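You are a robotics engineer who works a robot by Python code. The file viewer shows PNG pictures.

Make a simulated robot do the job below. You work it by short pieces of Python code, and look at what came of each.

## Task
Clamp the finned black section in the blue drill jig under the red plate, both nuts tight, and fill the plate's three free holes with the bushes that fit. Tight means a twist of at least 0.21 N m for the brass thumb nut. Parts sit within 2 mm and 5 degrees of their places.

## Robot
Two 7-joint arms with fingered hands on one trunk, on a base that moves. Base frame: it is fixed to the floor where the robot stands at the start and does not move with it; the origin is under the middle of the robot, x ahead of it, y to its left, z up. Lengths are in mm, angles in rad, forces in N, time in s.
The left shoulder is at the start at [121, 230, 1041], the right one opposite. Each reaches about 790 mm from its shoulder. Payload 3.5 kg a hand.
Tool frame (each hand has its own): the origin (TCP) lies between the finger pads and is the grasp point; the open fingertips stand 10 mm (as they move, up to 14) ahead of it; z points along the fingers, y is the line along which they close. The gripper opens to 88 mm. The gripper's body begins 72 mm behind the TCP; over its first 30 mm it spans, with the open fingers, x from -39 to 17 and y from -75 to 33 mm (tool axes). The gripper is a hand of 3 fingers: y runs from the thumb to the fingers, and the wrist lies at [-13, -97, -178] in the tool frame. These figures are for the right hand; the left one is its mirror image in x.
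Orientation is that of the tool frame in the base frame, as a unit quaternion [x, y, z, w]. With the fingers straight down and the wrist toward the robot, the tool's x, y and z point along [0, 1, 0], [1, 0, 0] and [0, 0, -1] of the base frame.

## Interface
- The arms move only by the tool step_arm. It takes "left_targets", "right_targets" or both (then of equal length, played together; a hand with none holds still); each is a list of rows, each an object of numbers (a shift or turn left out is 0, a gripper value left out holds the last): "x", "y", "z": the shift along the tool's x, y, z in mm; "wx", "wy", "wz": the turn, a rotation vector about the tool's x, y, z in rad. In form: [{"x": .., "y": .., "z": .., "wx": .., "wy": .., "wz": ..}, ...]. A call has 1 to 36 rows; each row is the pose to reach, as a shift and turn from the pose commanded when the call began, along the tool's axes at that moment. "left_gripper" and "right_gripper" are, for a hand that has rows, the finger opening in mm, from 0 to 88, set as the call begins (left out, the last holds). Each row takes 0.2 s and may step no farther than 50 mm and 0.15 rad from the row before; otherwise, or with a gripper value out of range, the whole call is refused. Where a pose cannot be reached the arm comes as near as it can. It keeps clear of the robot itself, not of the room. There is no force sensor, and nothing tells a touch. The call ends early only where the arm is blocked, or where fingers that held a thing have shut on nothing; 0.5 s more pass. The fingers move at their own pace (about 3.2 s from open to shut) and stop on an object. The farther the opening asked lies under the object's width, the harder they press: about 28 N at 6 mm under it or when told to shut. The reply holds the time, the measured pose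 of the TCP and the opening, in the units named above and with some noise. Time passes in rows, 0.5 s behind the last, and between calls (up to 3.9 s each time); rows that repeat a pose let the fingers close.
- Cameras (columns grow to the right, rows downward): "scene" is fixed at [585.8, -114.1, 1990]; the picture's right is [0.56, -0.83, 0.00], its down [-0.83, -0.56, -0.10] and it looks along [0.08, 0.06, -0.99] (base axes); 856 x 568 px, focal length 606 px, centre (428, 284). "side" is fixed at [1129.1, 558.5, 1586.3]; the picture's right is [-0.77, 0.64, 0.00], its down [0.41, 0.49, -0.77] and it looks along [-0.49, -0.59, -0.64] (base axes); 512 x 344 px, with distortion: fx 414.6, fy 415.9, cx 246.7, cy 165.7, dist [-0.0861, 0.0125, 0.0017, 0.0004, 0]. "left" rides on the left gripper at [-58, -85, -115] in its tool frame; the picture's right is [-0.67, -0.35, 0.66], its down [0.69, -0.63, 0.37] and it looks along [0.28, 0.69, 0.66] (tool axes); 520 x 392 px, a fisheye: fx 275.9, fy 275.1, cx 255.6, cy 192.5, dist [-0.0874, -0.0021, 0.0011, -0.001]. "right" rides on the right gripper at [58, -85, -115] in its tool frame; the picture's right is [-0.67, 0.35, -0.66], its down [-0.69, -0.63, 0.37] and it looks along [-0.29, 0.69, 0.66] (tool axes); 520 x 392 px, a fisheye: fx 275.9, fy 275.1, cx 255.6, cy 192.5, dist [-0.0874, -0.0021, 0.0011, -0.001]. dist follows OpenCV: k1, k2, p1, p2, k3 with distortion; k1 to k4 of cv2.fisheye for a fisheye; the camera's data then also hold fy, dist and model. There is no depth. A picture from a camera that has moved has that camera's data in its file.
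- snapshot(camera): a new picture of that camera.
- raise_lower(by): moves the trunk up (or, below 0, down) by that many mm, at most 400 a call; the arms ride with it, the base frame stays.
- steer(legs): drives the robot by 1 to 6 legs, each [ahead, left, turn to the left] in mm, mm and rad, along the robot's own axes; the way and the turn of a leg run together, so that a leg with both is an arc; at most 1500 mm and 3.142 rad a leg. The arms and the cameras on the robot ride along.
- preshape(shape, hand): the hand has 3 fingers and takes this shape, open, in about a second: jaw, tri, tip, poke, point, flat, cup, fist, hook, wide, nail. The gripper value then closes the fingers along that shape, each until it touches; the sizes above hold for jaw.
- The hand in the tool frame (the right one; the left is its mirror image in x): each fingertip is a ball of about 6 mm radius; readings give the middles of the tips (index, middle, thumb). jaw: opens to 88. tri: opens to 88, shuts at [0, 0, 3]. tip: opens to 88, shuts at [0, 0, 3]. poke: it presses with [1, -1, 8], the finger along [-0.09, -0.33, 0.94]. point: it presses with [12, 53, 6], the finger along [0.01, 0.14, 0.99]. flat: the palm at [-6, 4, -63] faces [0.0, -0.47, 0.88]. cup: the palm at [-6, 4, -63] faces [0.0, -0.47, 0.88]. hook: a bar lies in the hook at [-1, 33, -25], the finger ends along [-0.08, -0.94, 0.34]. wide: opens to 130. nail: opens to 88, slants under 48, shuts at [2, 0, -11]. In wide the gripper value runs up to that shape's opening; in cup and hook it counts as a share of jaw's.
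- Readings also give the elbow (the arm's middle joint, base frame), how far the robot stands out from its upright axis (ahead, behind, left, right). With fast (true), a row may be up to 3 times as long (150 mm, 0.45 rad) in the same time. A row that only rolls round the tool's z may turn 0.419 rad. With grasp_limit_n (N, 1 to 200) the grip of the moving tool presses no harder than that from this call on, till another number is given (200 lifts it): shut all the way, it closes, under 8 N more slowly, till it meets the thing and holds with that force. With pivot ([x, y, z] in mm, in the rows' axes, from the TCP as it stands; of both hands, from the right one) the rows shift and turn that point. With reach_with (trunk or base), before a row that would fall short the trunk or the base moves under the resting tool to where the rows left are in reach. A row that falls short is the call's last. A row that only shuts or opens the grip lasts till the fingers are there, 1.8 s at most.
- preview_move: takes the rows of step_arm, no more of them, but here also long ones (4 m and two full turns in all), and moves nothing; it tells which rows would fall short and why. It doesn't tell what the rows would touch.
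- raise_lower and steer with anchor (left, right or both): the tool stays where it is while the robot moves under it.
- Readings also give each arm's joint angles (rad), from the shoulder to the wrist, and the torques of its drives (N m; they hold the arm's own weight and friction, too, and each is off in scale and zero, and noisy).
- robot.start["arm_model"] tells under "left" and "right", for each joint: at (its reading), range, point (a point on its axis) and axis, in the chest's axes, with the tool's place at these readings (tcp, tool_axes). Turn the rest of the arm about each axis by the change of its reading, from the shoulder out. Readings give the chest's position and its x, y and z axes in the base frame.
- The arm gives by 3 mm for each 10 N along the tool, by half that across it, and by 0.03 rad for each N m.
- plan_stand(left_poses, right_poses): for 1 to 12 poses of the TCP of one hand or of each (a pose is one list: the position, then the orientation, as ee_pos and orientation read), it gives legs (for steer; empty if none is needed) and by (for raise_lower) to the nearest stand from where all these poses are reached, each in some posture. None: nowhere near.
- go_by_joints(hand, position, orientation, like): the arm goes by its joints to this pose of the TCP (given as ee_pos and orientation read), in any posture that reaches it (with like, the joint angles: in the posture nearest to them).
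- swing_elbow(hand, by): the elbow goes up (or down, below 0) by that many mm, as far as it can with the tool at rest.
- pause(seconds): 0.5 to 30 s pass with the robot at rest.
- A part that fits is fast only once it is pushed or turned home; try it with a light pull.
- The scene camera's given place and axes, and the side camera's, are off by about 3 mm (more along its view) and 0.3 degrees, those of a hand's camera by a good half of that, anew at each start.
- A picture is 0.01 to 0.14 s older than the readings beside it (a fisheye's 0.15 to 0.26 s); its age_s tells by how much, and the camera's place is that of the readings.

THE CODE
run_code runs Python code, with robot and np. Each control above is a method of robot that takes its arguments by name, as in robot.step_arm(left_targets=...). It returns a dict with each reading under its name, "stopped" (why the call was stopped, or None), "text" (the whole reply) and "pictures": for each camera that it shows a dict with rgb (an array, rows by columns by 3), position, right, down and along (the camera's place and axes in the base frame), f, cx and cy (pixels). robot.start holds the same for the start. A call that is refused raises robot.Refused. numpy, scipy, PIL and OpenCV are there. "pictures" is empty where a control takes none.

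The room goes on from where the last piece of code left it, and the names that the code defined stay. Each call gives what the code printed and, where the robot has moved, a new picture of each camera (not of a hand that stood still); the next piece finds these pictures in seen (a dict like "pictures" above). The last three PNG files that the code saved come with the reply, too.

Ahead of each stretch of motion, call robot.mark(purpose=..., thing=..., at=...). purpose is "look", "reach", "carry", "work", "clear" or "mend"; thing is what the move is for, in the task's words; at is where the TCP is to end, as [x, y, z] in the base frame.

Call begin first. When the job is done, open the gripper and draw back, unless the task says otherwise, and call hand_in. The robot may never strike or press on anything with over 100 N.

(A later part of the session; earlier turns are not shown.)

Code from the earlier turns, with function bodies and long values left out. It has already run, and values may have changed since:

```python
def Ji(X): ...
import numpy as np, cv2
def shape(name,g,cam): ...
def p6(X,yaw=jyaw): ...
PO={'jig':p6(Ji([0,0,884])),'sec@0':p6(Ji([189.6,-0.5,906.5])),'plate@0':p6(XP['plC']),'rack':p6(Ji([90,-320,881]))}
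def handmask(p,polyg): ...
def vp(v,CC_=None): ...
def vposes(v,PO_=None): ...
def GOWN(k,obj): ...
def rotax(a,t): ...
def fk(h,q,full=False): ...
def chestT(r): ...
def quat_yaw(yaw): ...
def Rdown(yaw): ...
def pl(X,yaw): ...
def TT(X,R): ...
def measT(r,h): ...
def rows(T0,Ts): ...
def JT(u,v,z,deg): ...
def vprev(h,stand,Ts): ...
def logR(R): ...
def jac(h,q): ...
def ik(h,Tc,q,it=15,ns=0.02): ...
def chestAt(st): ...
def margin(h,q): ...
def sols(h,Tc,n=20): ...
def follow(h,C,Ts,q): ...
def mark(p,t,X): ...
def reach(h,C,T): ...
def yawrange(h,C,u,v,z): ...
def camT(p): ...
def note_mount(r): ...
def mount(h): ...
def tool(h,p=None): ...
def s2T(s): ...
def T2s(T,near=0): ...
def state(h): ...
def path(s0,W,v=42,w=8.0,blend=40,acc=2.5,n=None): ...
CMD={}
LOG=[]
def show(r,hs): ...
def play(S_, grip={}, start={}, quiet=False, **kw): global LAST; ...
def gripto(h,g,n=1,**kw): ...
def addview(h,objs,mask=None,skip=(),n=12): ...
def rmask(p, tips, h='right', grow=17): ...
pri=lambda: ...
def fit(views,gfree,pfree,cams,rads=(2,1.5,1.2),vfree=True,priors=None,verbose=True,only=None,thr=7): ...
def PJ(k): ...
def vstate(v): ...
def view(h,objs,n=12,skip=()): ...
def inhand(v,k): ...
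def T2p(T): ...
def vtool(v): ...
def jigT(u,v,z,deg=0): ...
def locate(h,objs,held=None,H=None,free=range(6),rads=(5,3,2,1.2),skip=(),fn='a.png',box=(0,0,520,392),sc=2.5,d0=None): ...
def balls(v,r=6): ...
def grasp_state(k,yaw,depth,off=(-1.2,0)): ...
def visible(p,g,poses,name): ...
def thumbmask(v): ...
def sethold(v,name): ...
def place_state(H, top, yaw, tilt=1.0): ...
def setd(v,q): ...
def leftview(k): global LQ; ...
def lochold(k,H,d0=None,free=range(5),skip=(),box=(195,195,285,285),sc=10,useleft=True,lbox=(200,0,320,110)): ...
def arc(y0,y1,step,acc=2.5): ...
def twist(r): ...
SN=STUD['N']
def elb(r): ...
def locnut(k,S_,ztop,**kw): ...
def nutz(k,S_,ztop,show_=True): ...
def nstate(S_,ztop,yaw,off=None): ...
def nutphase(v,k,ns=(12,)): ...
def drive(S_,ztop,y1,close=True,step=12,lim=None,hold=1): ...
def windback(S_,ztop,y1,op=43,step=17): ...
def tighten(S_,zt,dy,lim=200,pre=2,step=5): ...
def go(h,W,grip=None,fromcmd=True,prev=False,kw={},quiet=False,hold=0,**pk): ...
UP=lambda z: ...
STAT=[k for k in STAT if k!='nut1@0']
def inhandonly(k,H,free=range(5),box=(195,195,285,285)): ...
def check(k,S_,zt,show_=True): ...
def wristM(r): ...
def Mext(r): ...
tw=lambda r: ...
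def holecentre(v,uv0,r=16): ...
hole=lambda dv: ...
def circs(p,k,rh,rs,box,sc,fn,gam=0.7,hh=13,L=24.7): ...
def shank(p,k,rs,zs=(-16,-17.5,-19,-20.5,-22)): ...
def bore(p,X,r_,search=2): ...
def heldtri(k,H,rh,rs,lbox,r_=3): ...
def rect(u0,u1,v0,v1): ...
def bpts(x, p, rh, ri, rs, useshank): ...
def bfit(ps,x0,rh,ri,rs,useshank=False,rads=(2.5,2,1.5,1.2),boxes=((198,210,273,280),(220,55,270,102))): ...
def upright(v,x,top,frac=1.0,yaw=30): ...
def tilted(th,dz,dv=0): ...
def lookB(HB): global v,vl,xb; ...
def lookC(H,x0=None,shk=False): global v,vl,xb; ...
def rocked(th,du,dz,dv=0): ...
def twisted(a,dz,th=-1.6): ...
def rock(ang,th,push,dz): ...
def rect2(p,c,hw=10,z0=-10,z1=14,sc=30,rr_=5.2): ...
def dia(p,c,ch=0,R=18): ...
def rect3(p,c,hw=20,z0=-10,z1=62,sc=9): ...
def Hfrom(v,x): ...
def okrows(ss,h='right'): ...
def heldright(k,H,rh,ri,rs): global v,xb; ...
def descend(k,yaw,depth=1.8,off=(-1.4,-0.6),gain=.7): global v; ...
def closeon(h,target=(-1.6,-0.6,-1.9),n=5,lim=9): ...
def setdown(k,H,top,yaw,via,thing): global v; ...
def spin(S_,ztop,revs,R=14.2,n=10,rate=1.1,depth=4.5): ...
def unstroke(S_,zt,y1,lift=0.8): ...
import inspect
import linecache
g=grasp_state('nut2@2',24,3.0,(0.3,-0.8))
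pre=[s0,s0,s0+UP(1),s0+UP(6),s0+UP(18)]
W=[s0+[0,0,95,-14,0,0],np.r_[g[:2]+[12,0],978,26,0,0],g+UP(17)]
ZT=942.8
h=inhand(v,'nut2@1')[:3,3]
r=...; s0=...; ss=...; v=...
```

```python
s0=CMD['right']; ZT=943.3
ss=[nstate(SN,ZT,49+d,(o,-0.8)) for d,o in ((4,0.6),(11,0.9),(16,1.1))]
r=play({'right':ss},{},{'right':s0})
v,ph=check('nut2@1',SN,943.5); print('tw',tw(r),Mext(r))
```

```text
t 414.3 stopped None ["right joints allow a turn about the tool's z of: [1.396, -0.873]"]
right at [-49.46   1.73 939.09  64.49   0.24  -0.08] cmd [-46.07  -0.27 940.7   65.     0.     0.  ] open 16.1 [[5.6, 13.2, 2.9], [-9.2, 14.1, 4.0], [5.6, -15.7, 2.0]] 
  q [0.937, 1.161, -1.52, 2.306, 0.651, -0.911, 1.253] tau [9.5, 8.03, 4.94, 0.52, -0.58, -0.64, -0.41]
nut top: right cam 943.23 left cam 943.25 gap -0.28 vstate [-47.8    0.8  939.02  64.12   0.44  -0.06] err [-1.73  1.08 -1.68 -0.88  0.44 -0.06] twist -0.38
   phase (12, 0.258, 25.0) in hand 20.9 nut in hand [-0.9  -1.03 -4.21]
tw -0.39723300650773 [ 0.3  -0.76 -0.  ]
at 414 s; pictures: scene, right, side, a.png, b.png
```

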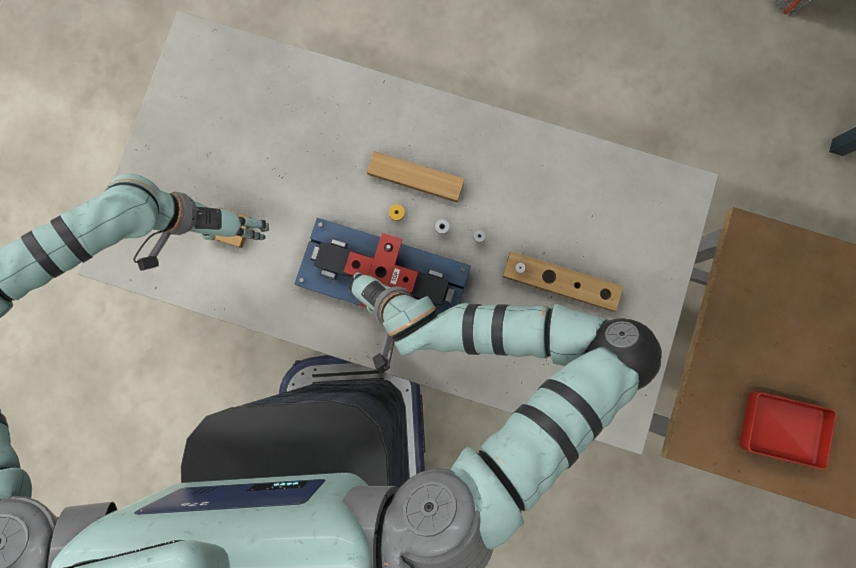

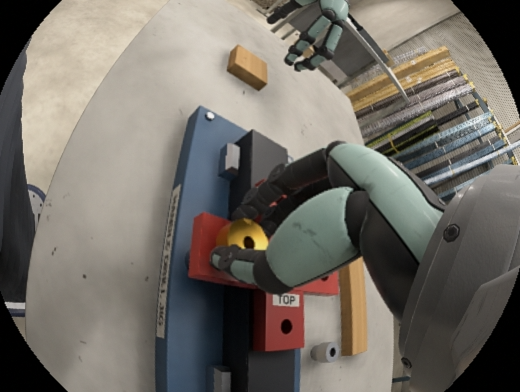

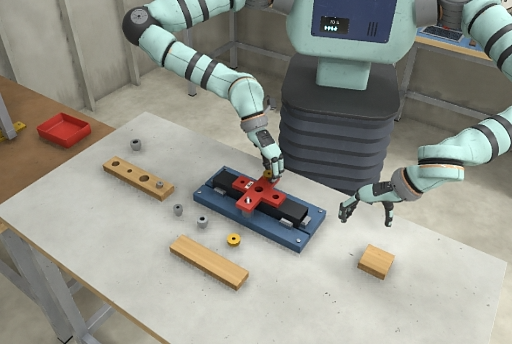

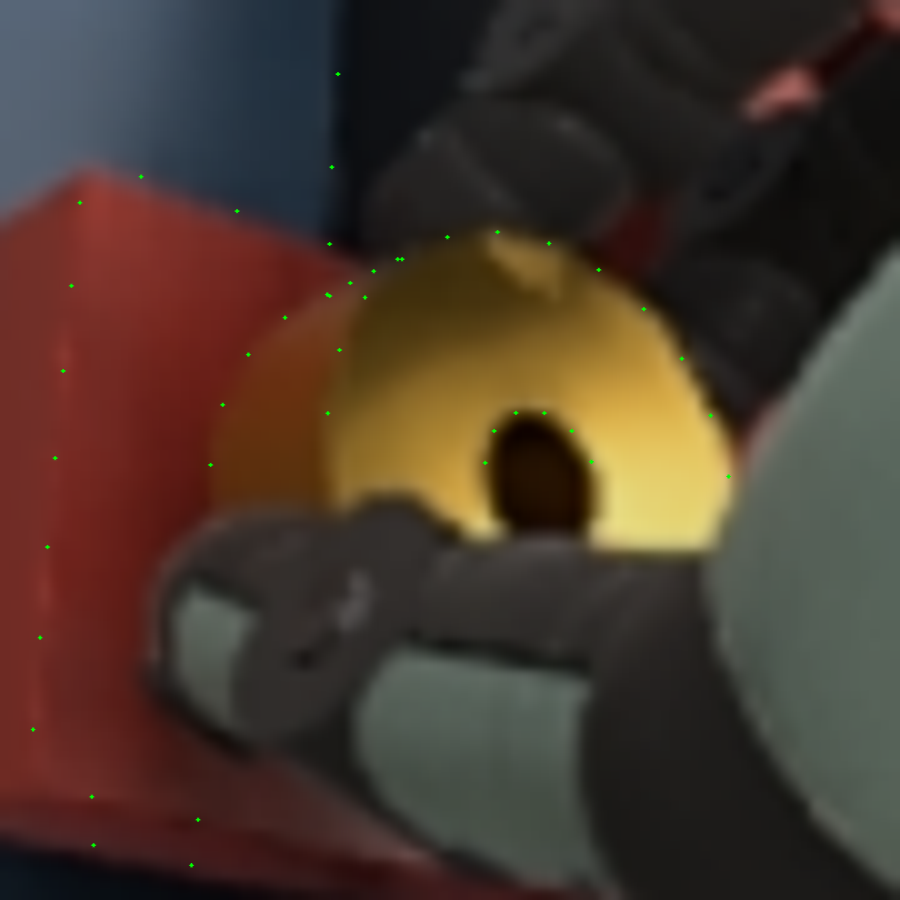

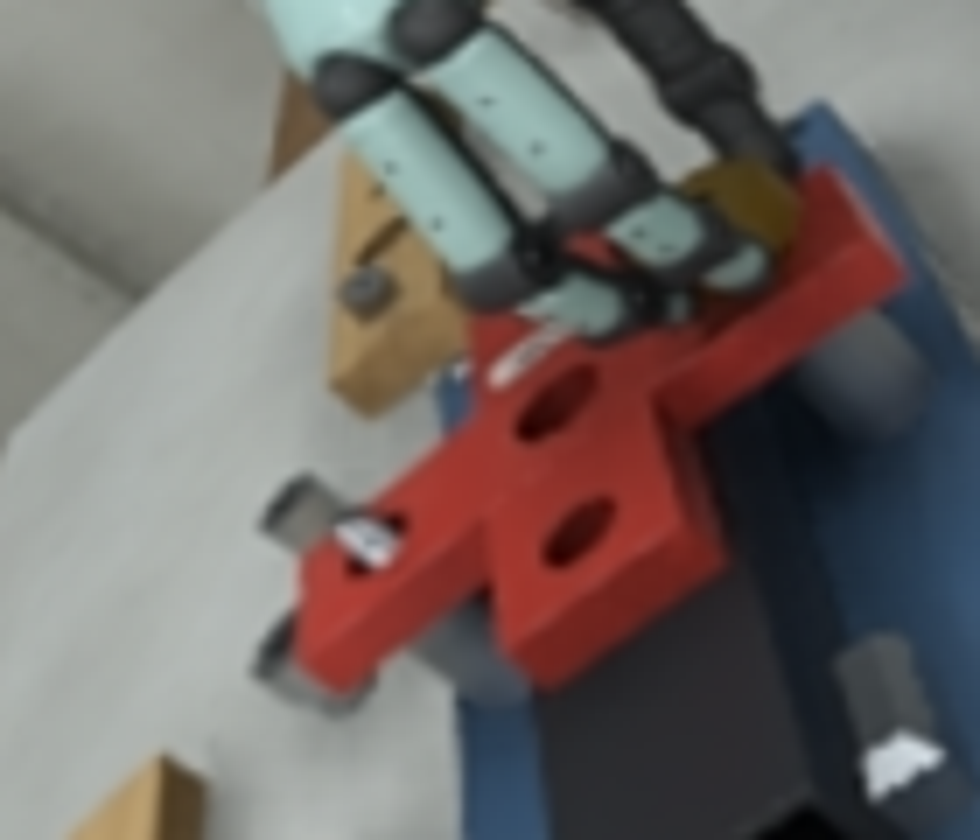

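```python
s0=CMD['right']; ZT=943.6
ss=[nstate(SN,ZT,65+d,(o,-0.8)) for d,o in ((4,1.3),(10,1.6),(14,1.8))]
if okrows(ss):
    r=play({'right':ss},{},{'right':s0})
    v,ph=check('nut2@1',SN,943.5); print('tw',tw(r),Mext(r))
```

```text
every row is in reach
t 415.4 stopped None ["right joints allow a turn about the tool's z of: [1.571, -0.349]"]
right at [-53.45   1.14 938.78  78.84   0.47   0.52] cmd [-45.49  -0.09 941.    79.     0.     0.  ] open 16.5 [[5.3, 12.0, 1.8], [-8.0, 16.8, 4.2], [-3.4, -17.2, 2.2]] 
  q [1.066, 1.185, -1.644, 2.241, 0.763, -0.635, 0.883] tau [13.91, 10.75, 8.9, -4.7, -1.93, -1.65, -0.46]
nut top: right cam 943.48 left cam 943.56 gap -0.03 vstate [-51.1    1.15 940.06  78.27   0.52   0.46] err [-5.61  1.24 -0.94 -0.73  0.52  0.46] twist -0.10
   phase (12, 0.163, 16.2) in hand 27.9 nut in hand [-3.68 -0.76 -3.46]
tw -0.12549242239455513 [-0.62 -2.68  1.38]
at 415 s; pictures: scene, right, side, a.png, b.png
```

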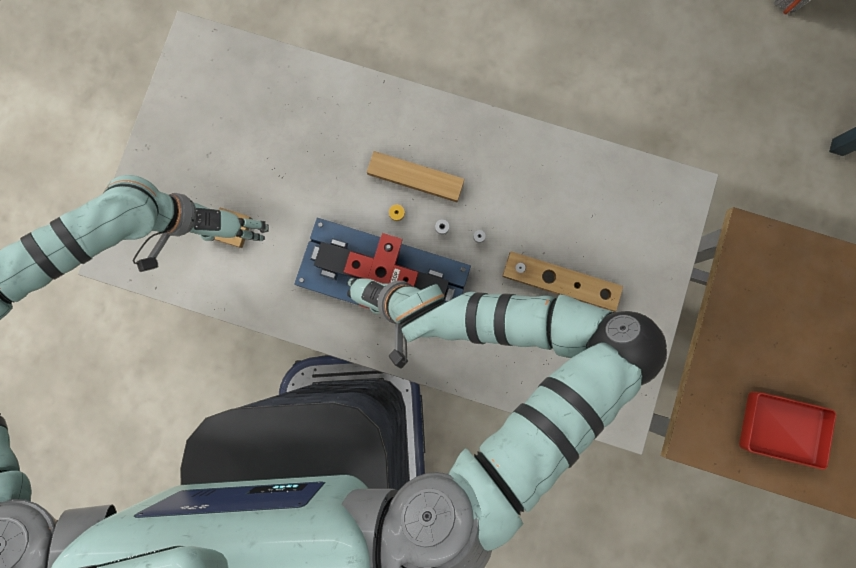

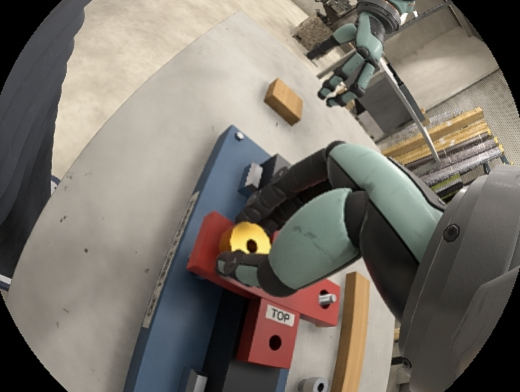

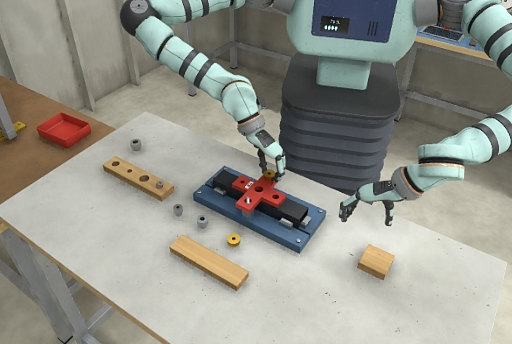

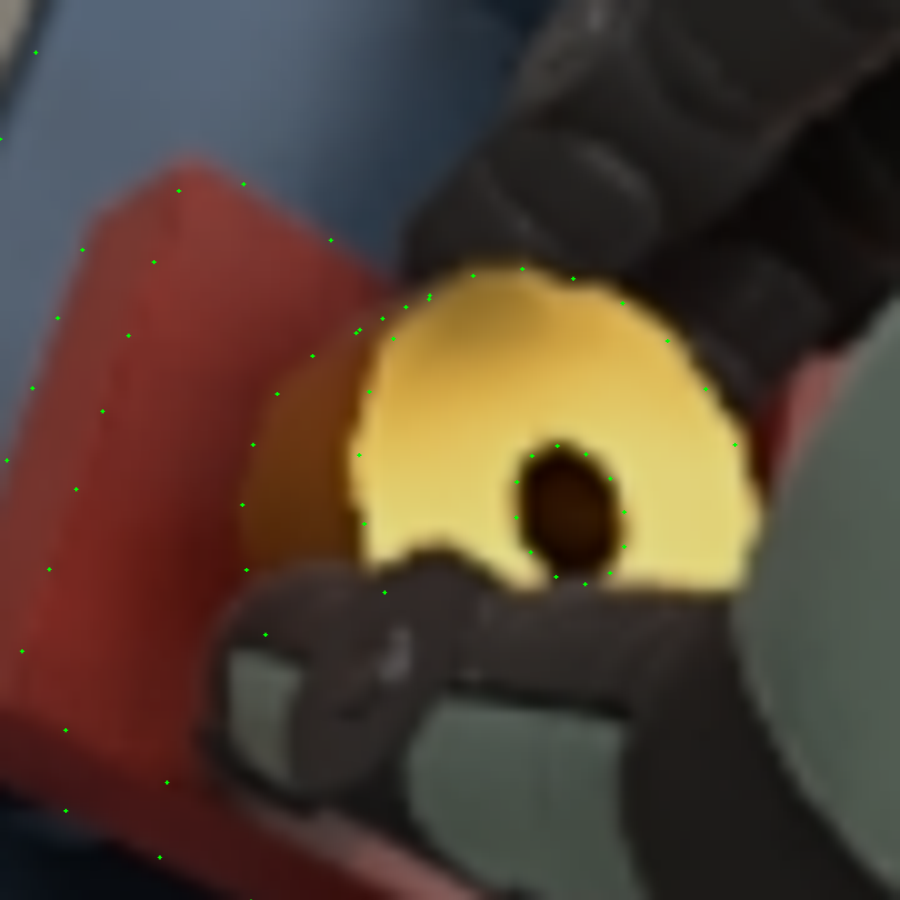

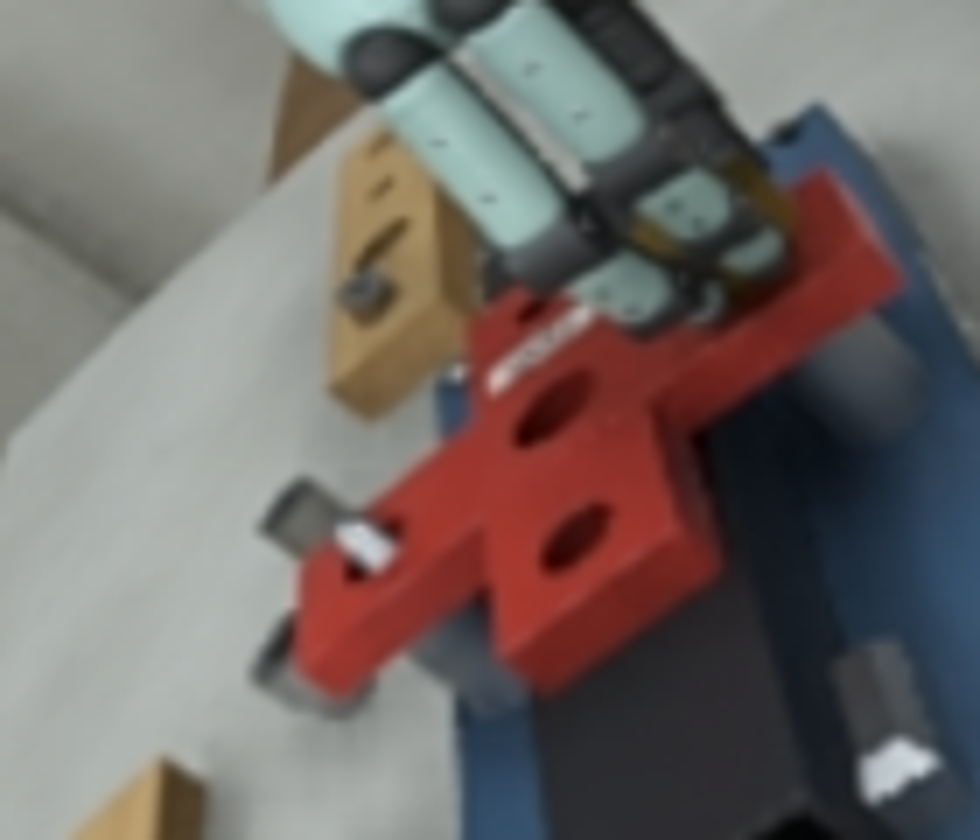

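```python
s0=CMD['right']; ZT=943.4
ss=[nstate(SN,ZT,79+d,(o,-0.7)) for d,o in ((3,-1.0),(10,-1.8),(18,-1.8),(24,-1.8))]
if okrows(ss):
    r=play({'right':ss},{'right':0},{'right':s0},grasp_limit_n=18)
    v,ph=check('nut2@1',SN,943.6); print('tw',tw(r),Mext(r))
```

```text
every row is in reach
t 416.7 stopped None ["right joints allow a turn about the tool's z of: [0.0, -0.175]"]
right at [-52.68  -0.75 940.03 103.13   0.11   0.31] cmd [-49.32  -0.26 940.8  103.     0.     0.  ] open 16.4 [[5.8, 12.2, 3.2], [-9.0, 16.3, 4.3], [-2.5, -16.9, 1.9]] 
  q [1.557, 1.052, -2.194, 2.103, 1.168, -0.105, 0.12] tau [13.36, 5.04, 5.98, -2.78, -0.32, 0.43, -0.23]
nut top: right cam 944.07 left cam 943.28 gap 0.57 vstate [-52.24  -0.49 940.79 102.4    0.53   0.56] err [-2.92 -0.23 -0.01 -0.6   0.53  0.56] twist -0.16
   phase (12, 0.12, 23.1) in hand 10.7 nut in hand [-4.45 -0.85 -3.32]
tw -0.2949860711647128 [-0.29 -0.38 -0.07]
at 417 s; pictures: scene, right, side, a.png, b.png
```

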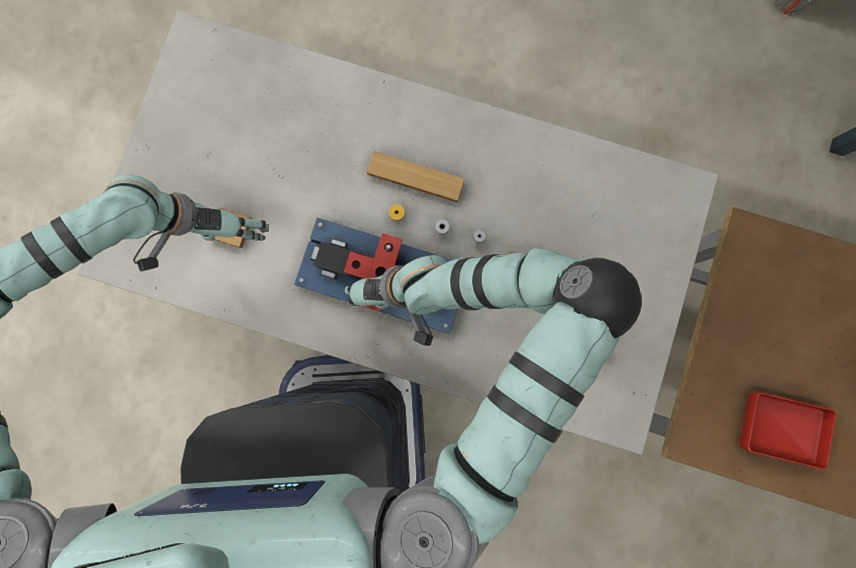

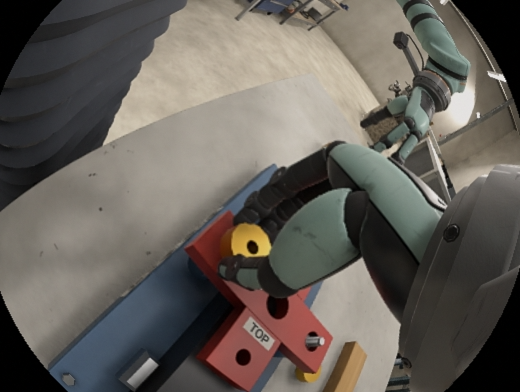

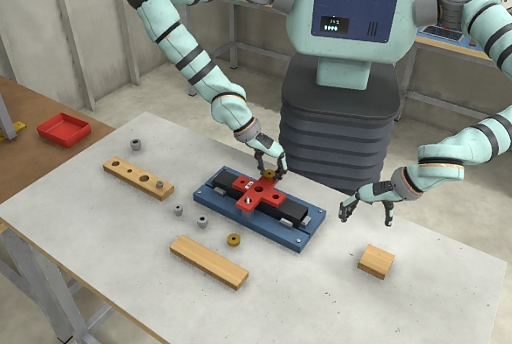

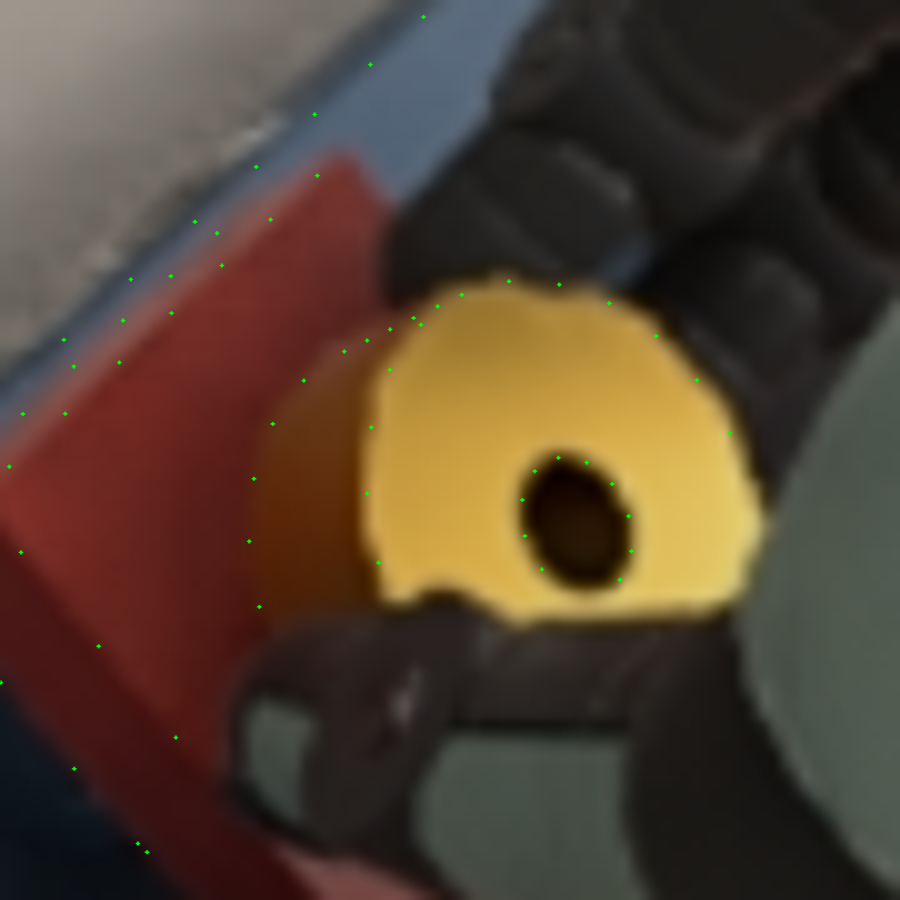

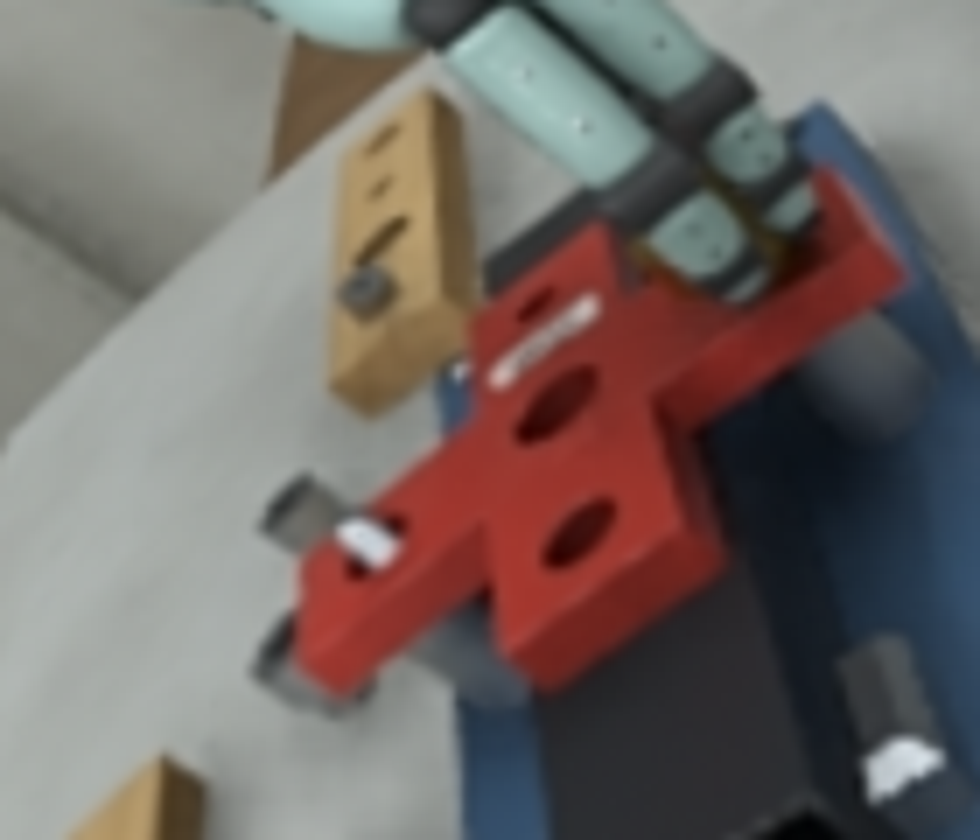

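```python
s0=CMD['right']; ZT=943.0
ss=[nstate(SN,943.4,102,(-2.6,-.6)),nstate(SN,943.4,102,(-2.8,-.6)),nstate(SN,943.4,100,(-2.5,-.6))]+[nstate(SN,ZT,y,o) for y,o in ((93,(-1.6,-1)),(85,(-1,-1.4)),(77,(-.5,-2)),(69,(0,-2.5)),(62,(0,-3)),(57,(0,-4)),(55,(0,-5)))]
if okrows(ss):
    r=play({'right':ss},{'right':46},{'right':s0})
    v,ph=check('nut2@1',SN,943.6); print('tw',tw(r),Mext(r))
```

```text
every row is in reach
t 419.1 stopped None ["right joints allow a turn about the tool's z of: [1.222, -0.698]"]
right at [-44.73   2.11 939.91  55.23   0.26   0.24] cmd [-44.54   3.56 940.4   55.     0.     0.  ] open 45.3 [[5.6, 29.2, 3.0], [-8.6, 29.5, 4.0], [-0.2, -29.4, 1.9]] 
  q [0.845, 1.114, -1.415, 2.32, 0.665, -1.107, 1.424] tau [8.26, 4.88, 4.19, 1.91, -0.19, 0.07, 0.0]
nut top: right cam 943.44 left cam 943.33 gap -0.06 vstate [-44.21   2.84 939.66  55.21   0.34   0.17] err [ 0.33 -0.72 -0.74  0.21  0.34  0.17] twist -0.03
   phase (12, 0.19, 24.6) in hand 29.4 nut in hand [ 0.76 -4.55 -3.79]
tw -0.04638199928655326 [ 0.13 -0.04 -0.03]
at 419 s; pictures: scene, right, side, a.png, b.png
```

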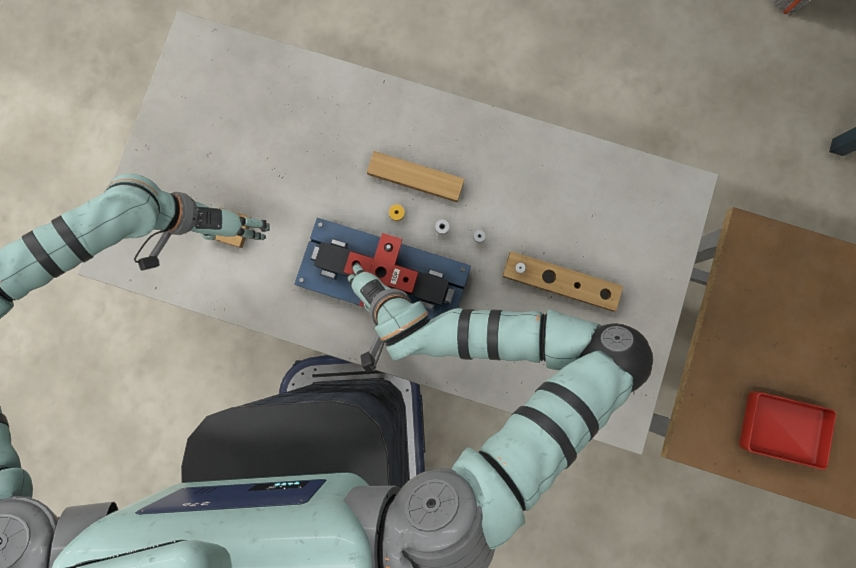

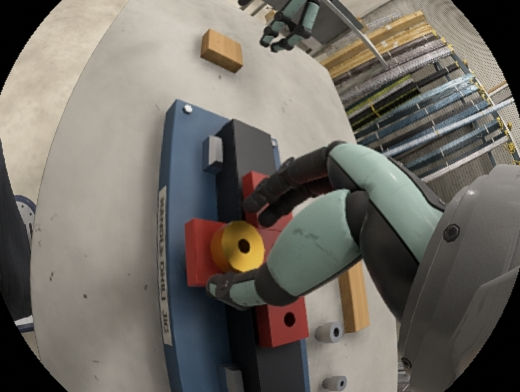

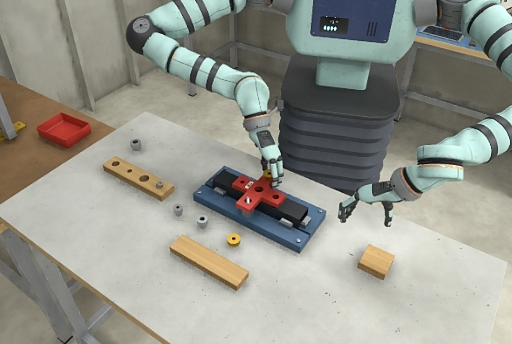

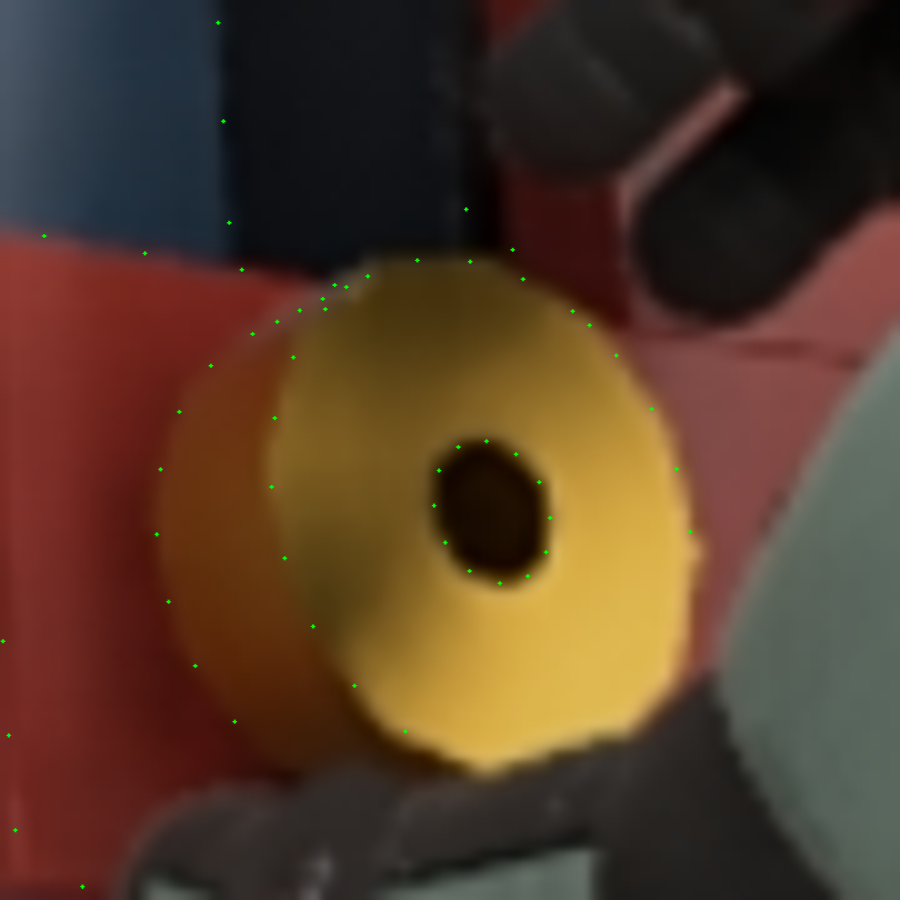

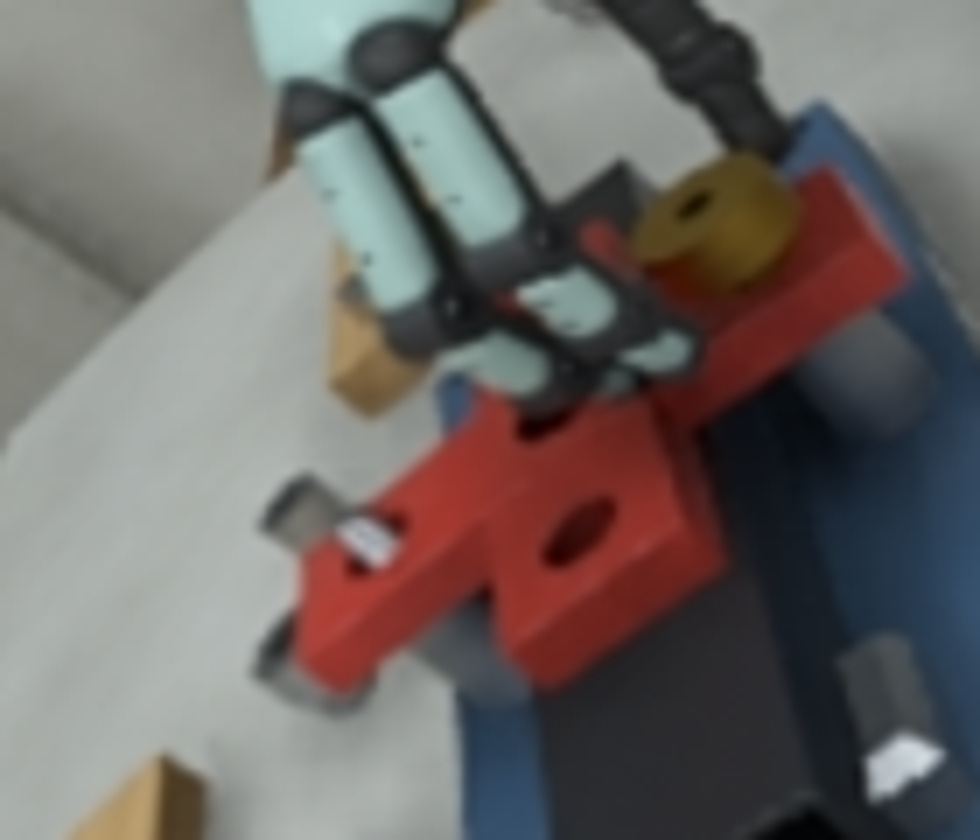

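```python
r=spin(SN,943.6,1,depth=4.0); print(Mext(r))
v,ph=check('nut2@1',SN,944.0)
```

```text
t 421.6 stopped None ["right joints allow a turn about the tool's z of: [1.222, -0.698]"]
right at [-42.88   4.58 940.69  55.28   0.37   0.24] cmd [-43.82   4.59 940.7   55.     0.     0.  ] open 46.9 [[5.6, 29.2, 3.0], [-8.6, 29.5, 4.0], [-0.7, -31.1, 1.5]] 
  q [0.859, 1.114, -1.422, 2.32, 0.67, -1.105, 1.428] tau [8.41, 4.91, 4.22, 1.89, -0.18, 0.16, 0.02]
[ 0.09  0.04 -0.07]
nut top: right cam 944.03 left cam 944.03 gap 0.53 vstate [-43.76   9.56 940.54  55.34   0.49   0.06] err [ 0.06  4.97 -0.16  0.34  0.49  0.06] twist -0.02
   phase (12, 0.173, 19.5) in hand 24.2 nut in hand [ -2.71 -10.37  -3.57]
at 422 s; pictures: scene, side, a.png, b.png
```

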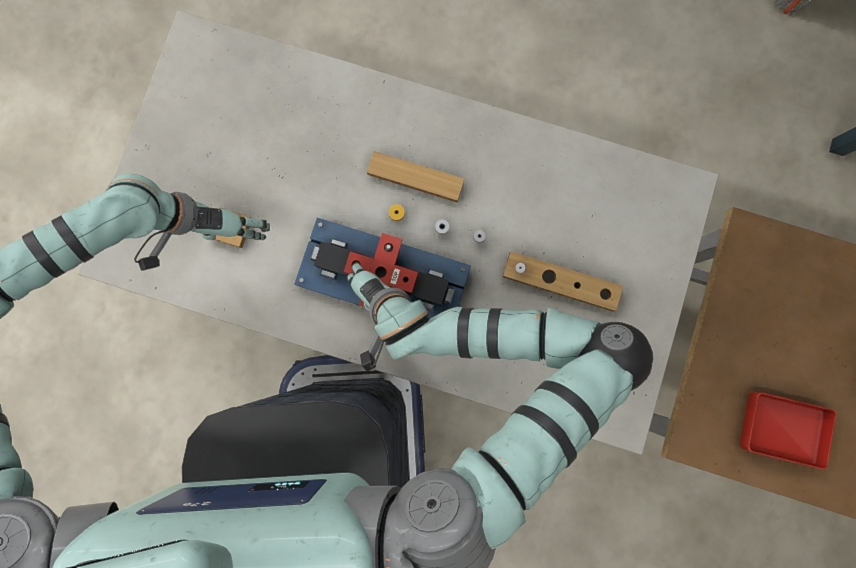

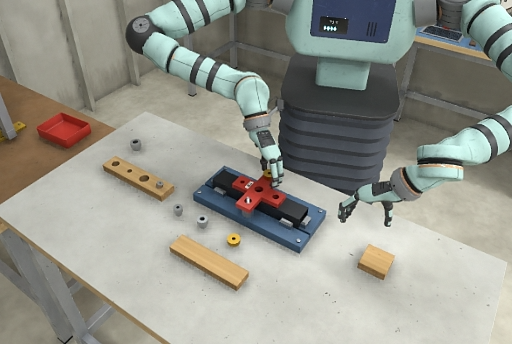

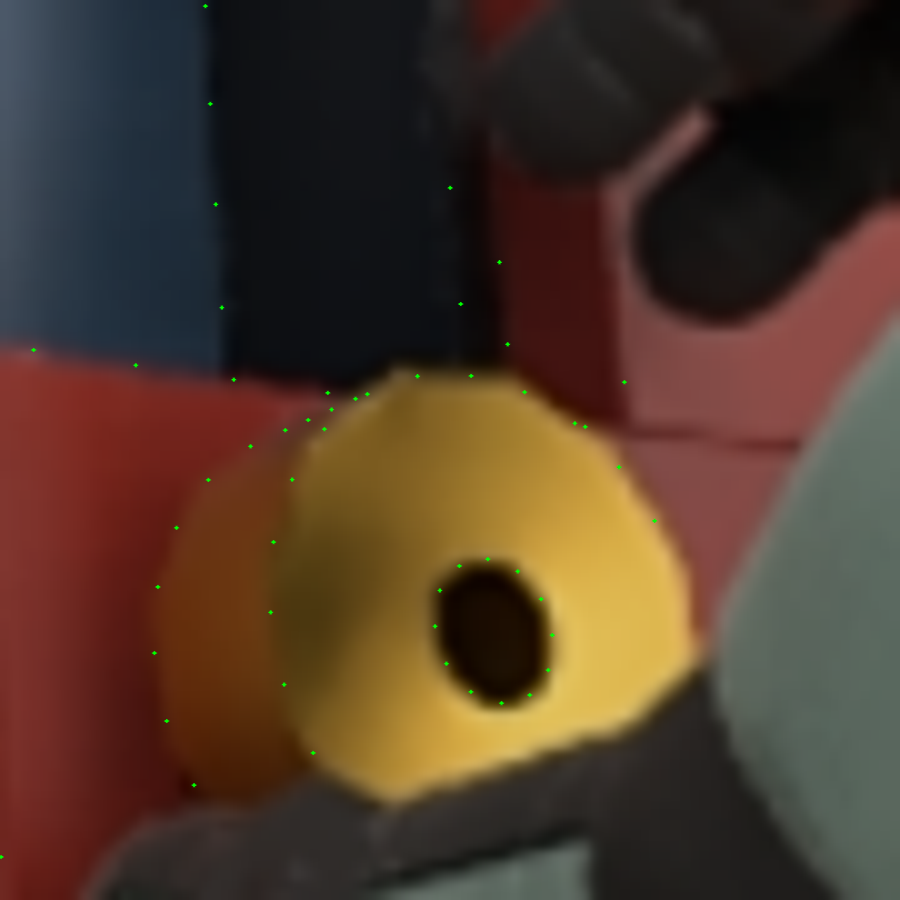

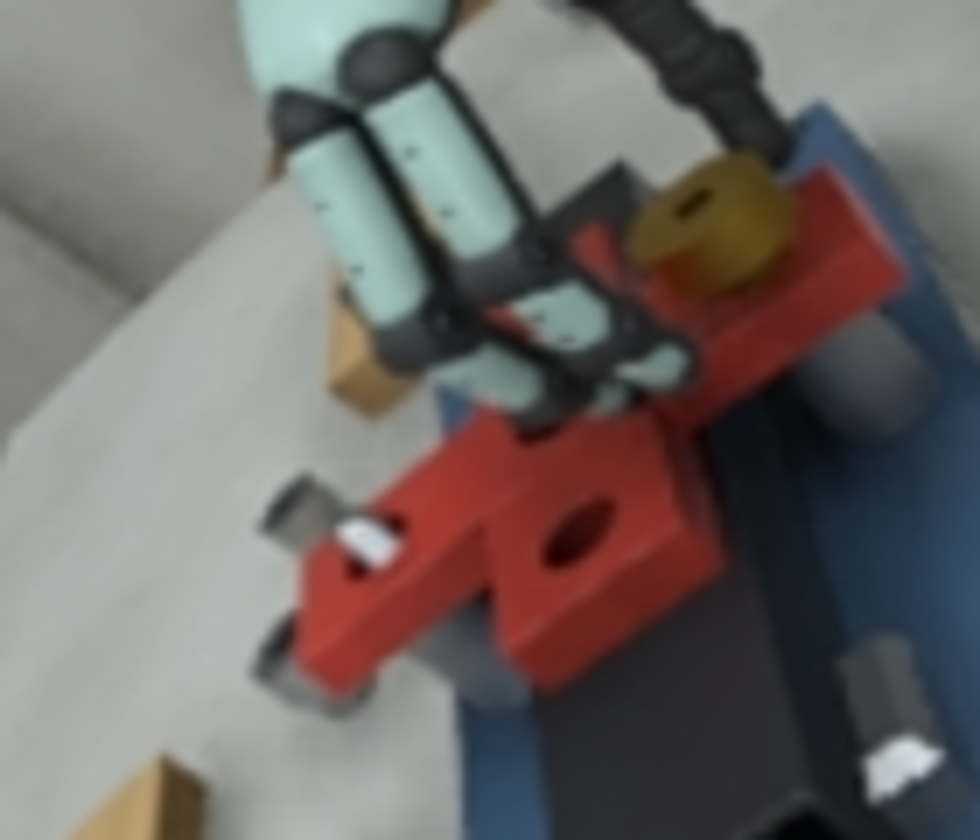

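```python
r=spin(SN,944.1,3,R=14.0,rate=0.9); print(Mext(r))
v=nutz('nut2@1',SN,946.6); print(inhand(v,'nut2@1')[:3,3])
```

```text
t 428.5 stopped None ["right joints allow a turn about the tool's z of: [1.222, -0.698]"]
right at [-43.96   2.96 942.26  55.26   0.29   0.17] cmd [-43.25   5.4  942.3   55.     0.     0.  ] open 46.9 [[5.6, 29.2, 3.0], [-8.6, 29.5, 4.0], [0.2, -31.1, 2.6]] 
  q [0.86, 1.122, -1.424, 2.323, 0.672, -1.1, 1.426] tau [8.27, 4.73, 4.3, 2.11, -0.19, 0.07, 0.06]
[ 0.1  -0.04  0.04]
nut top: right cam 946.38 left cam 946.64 gap 2.88 vstate [-42.7    2.72 942.08  55.3    0.46   0.01] err [ 0.55 -2.68 -0.22  0.3   0.46  0.01] twist 0.05
[ 2.03 -5.33 -4.33]
at 428 s; pictures: scene, side, a.png, b.png
```

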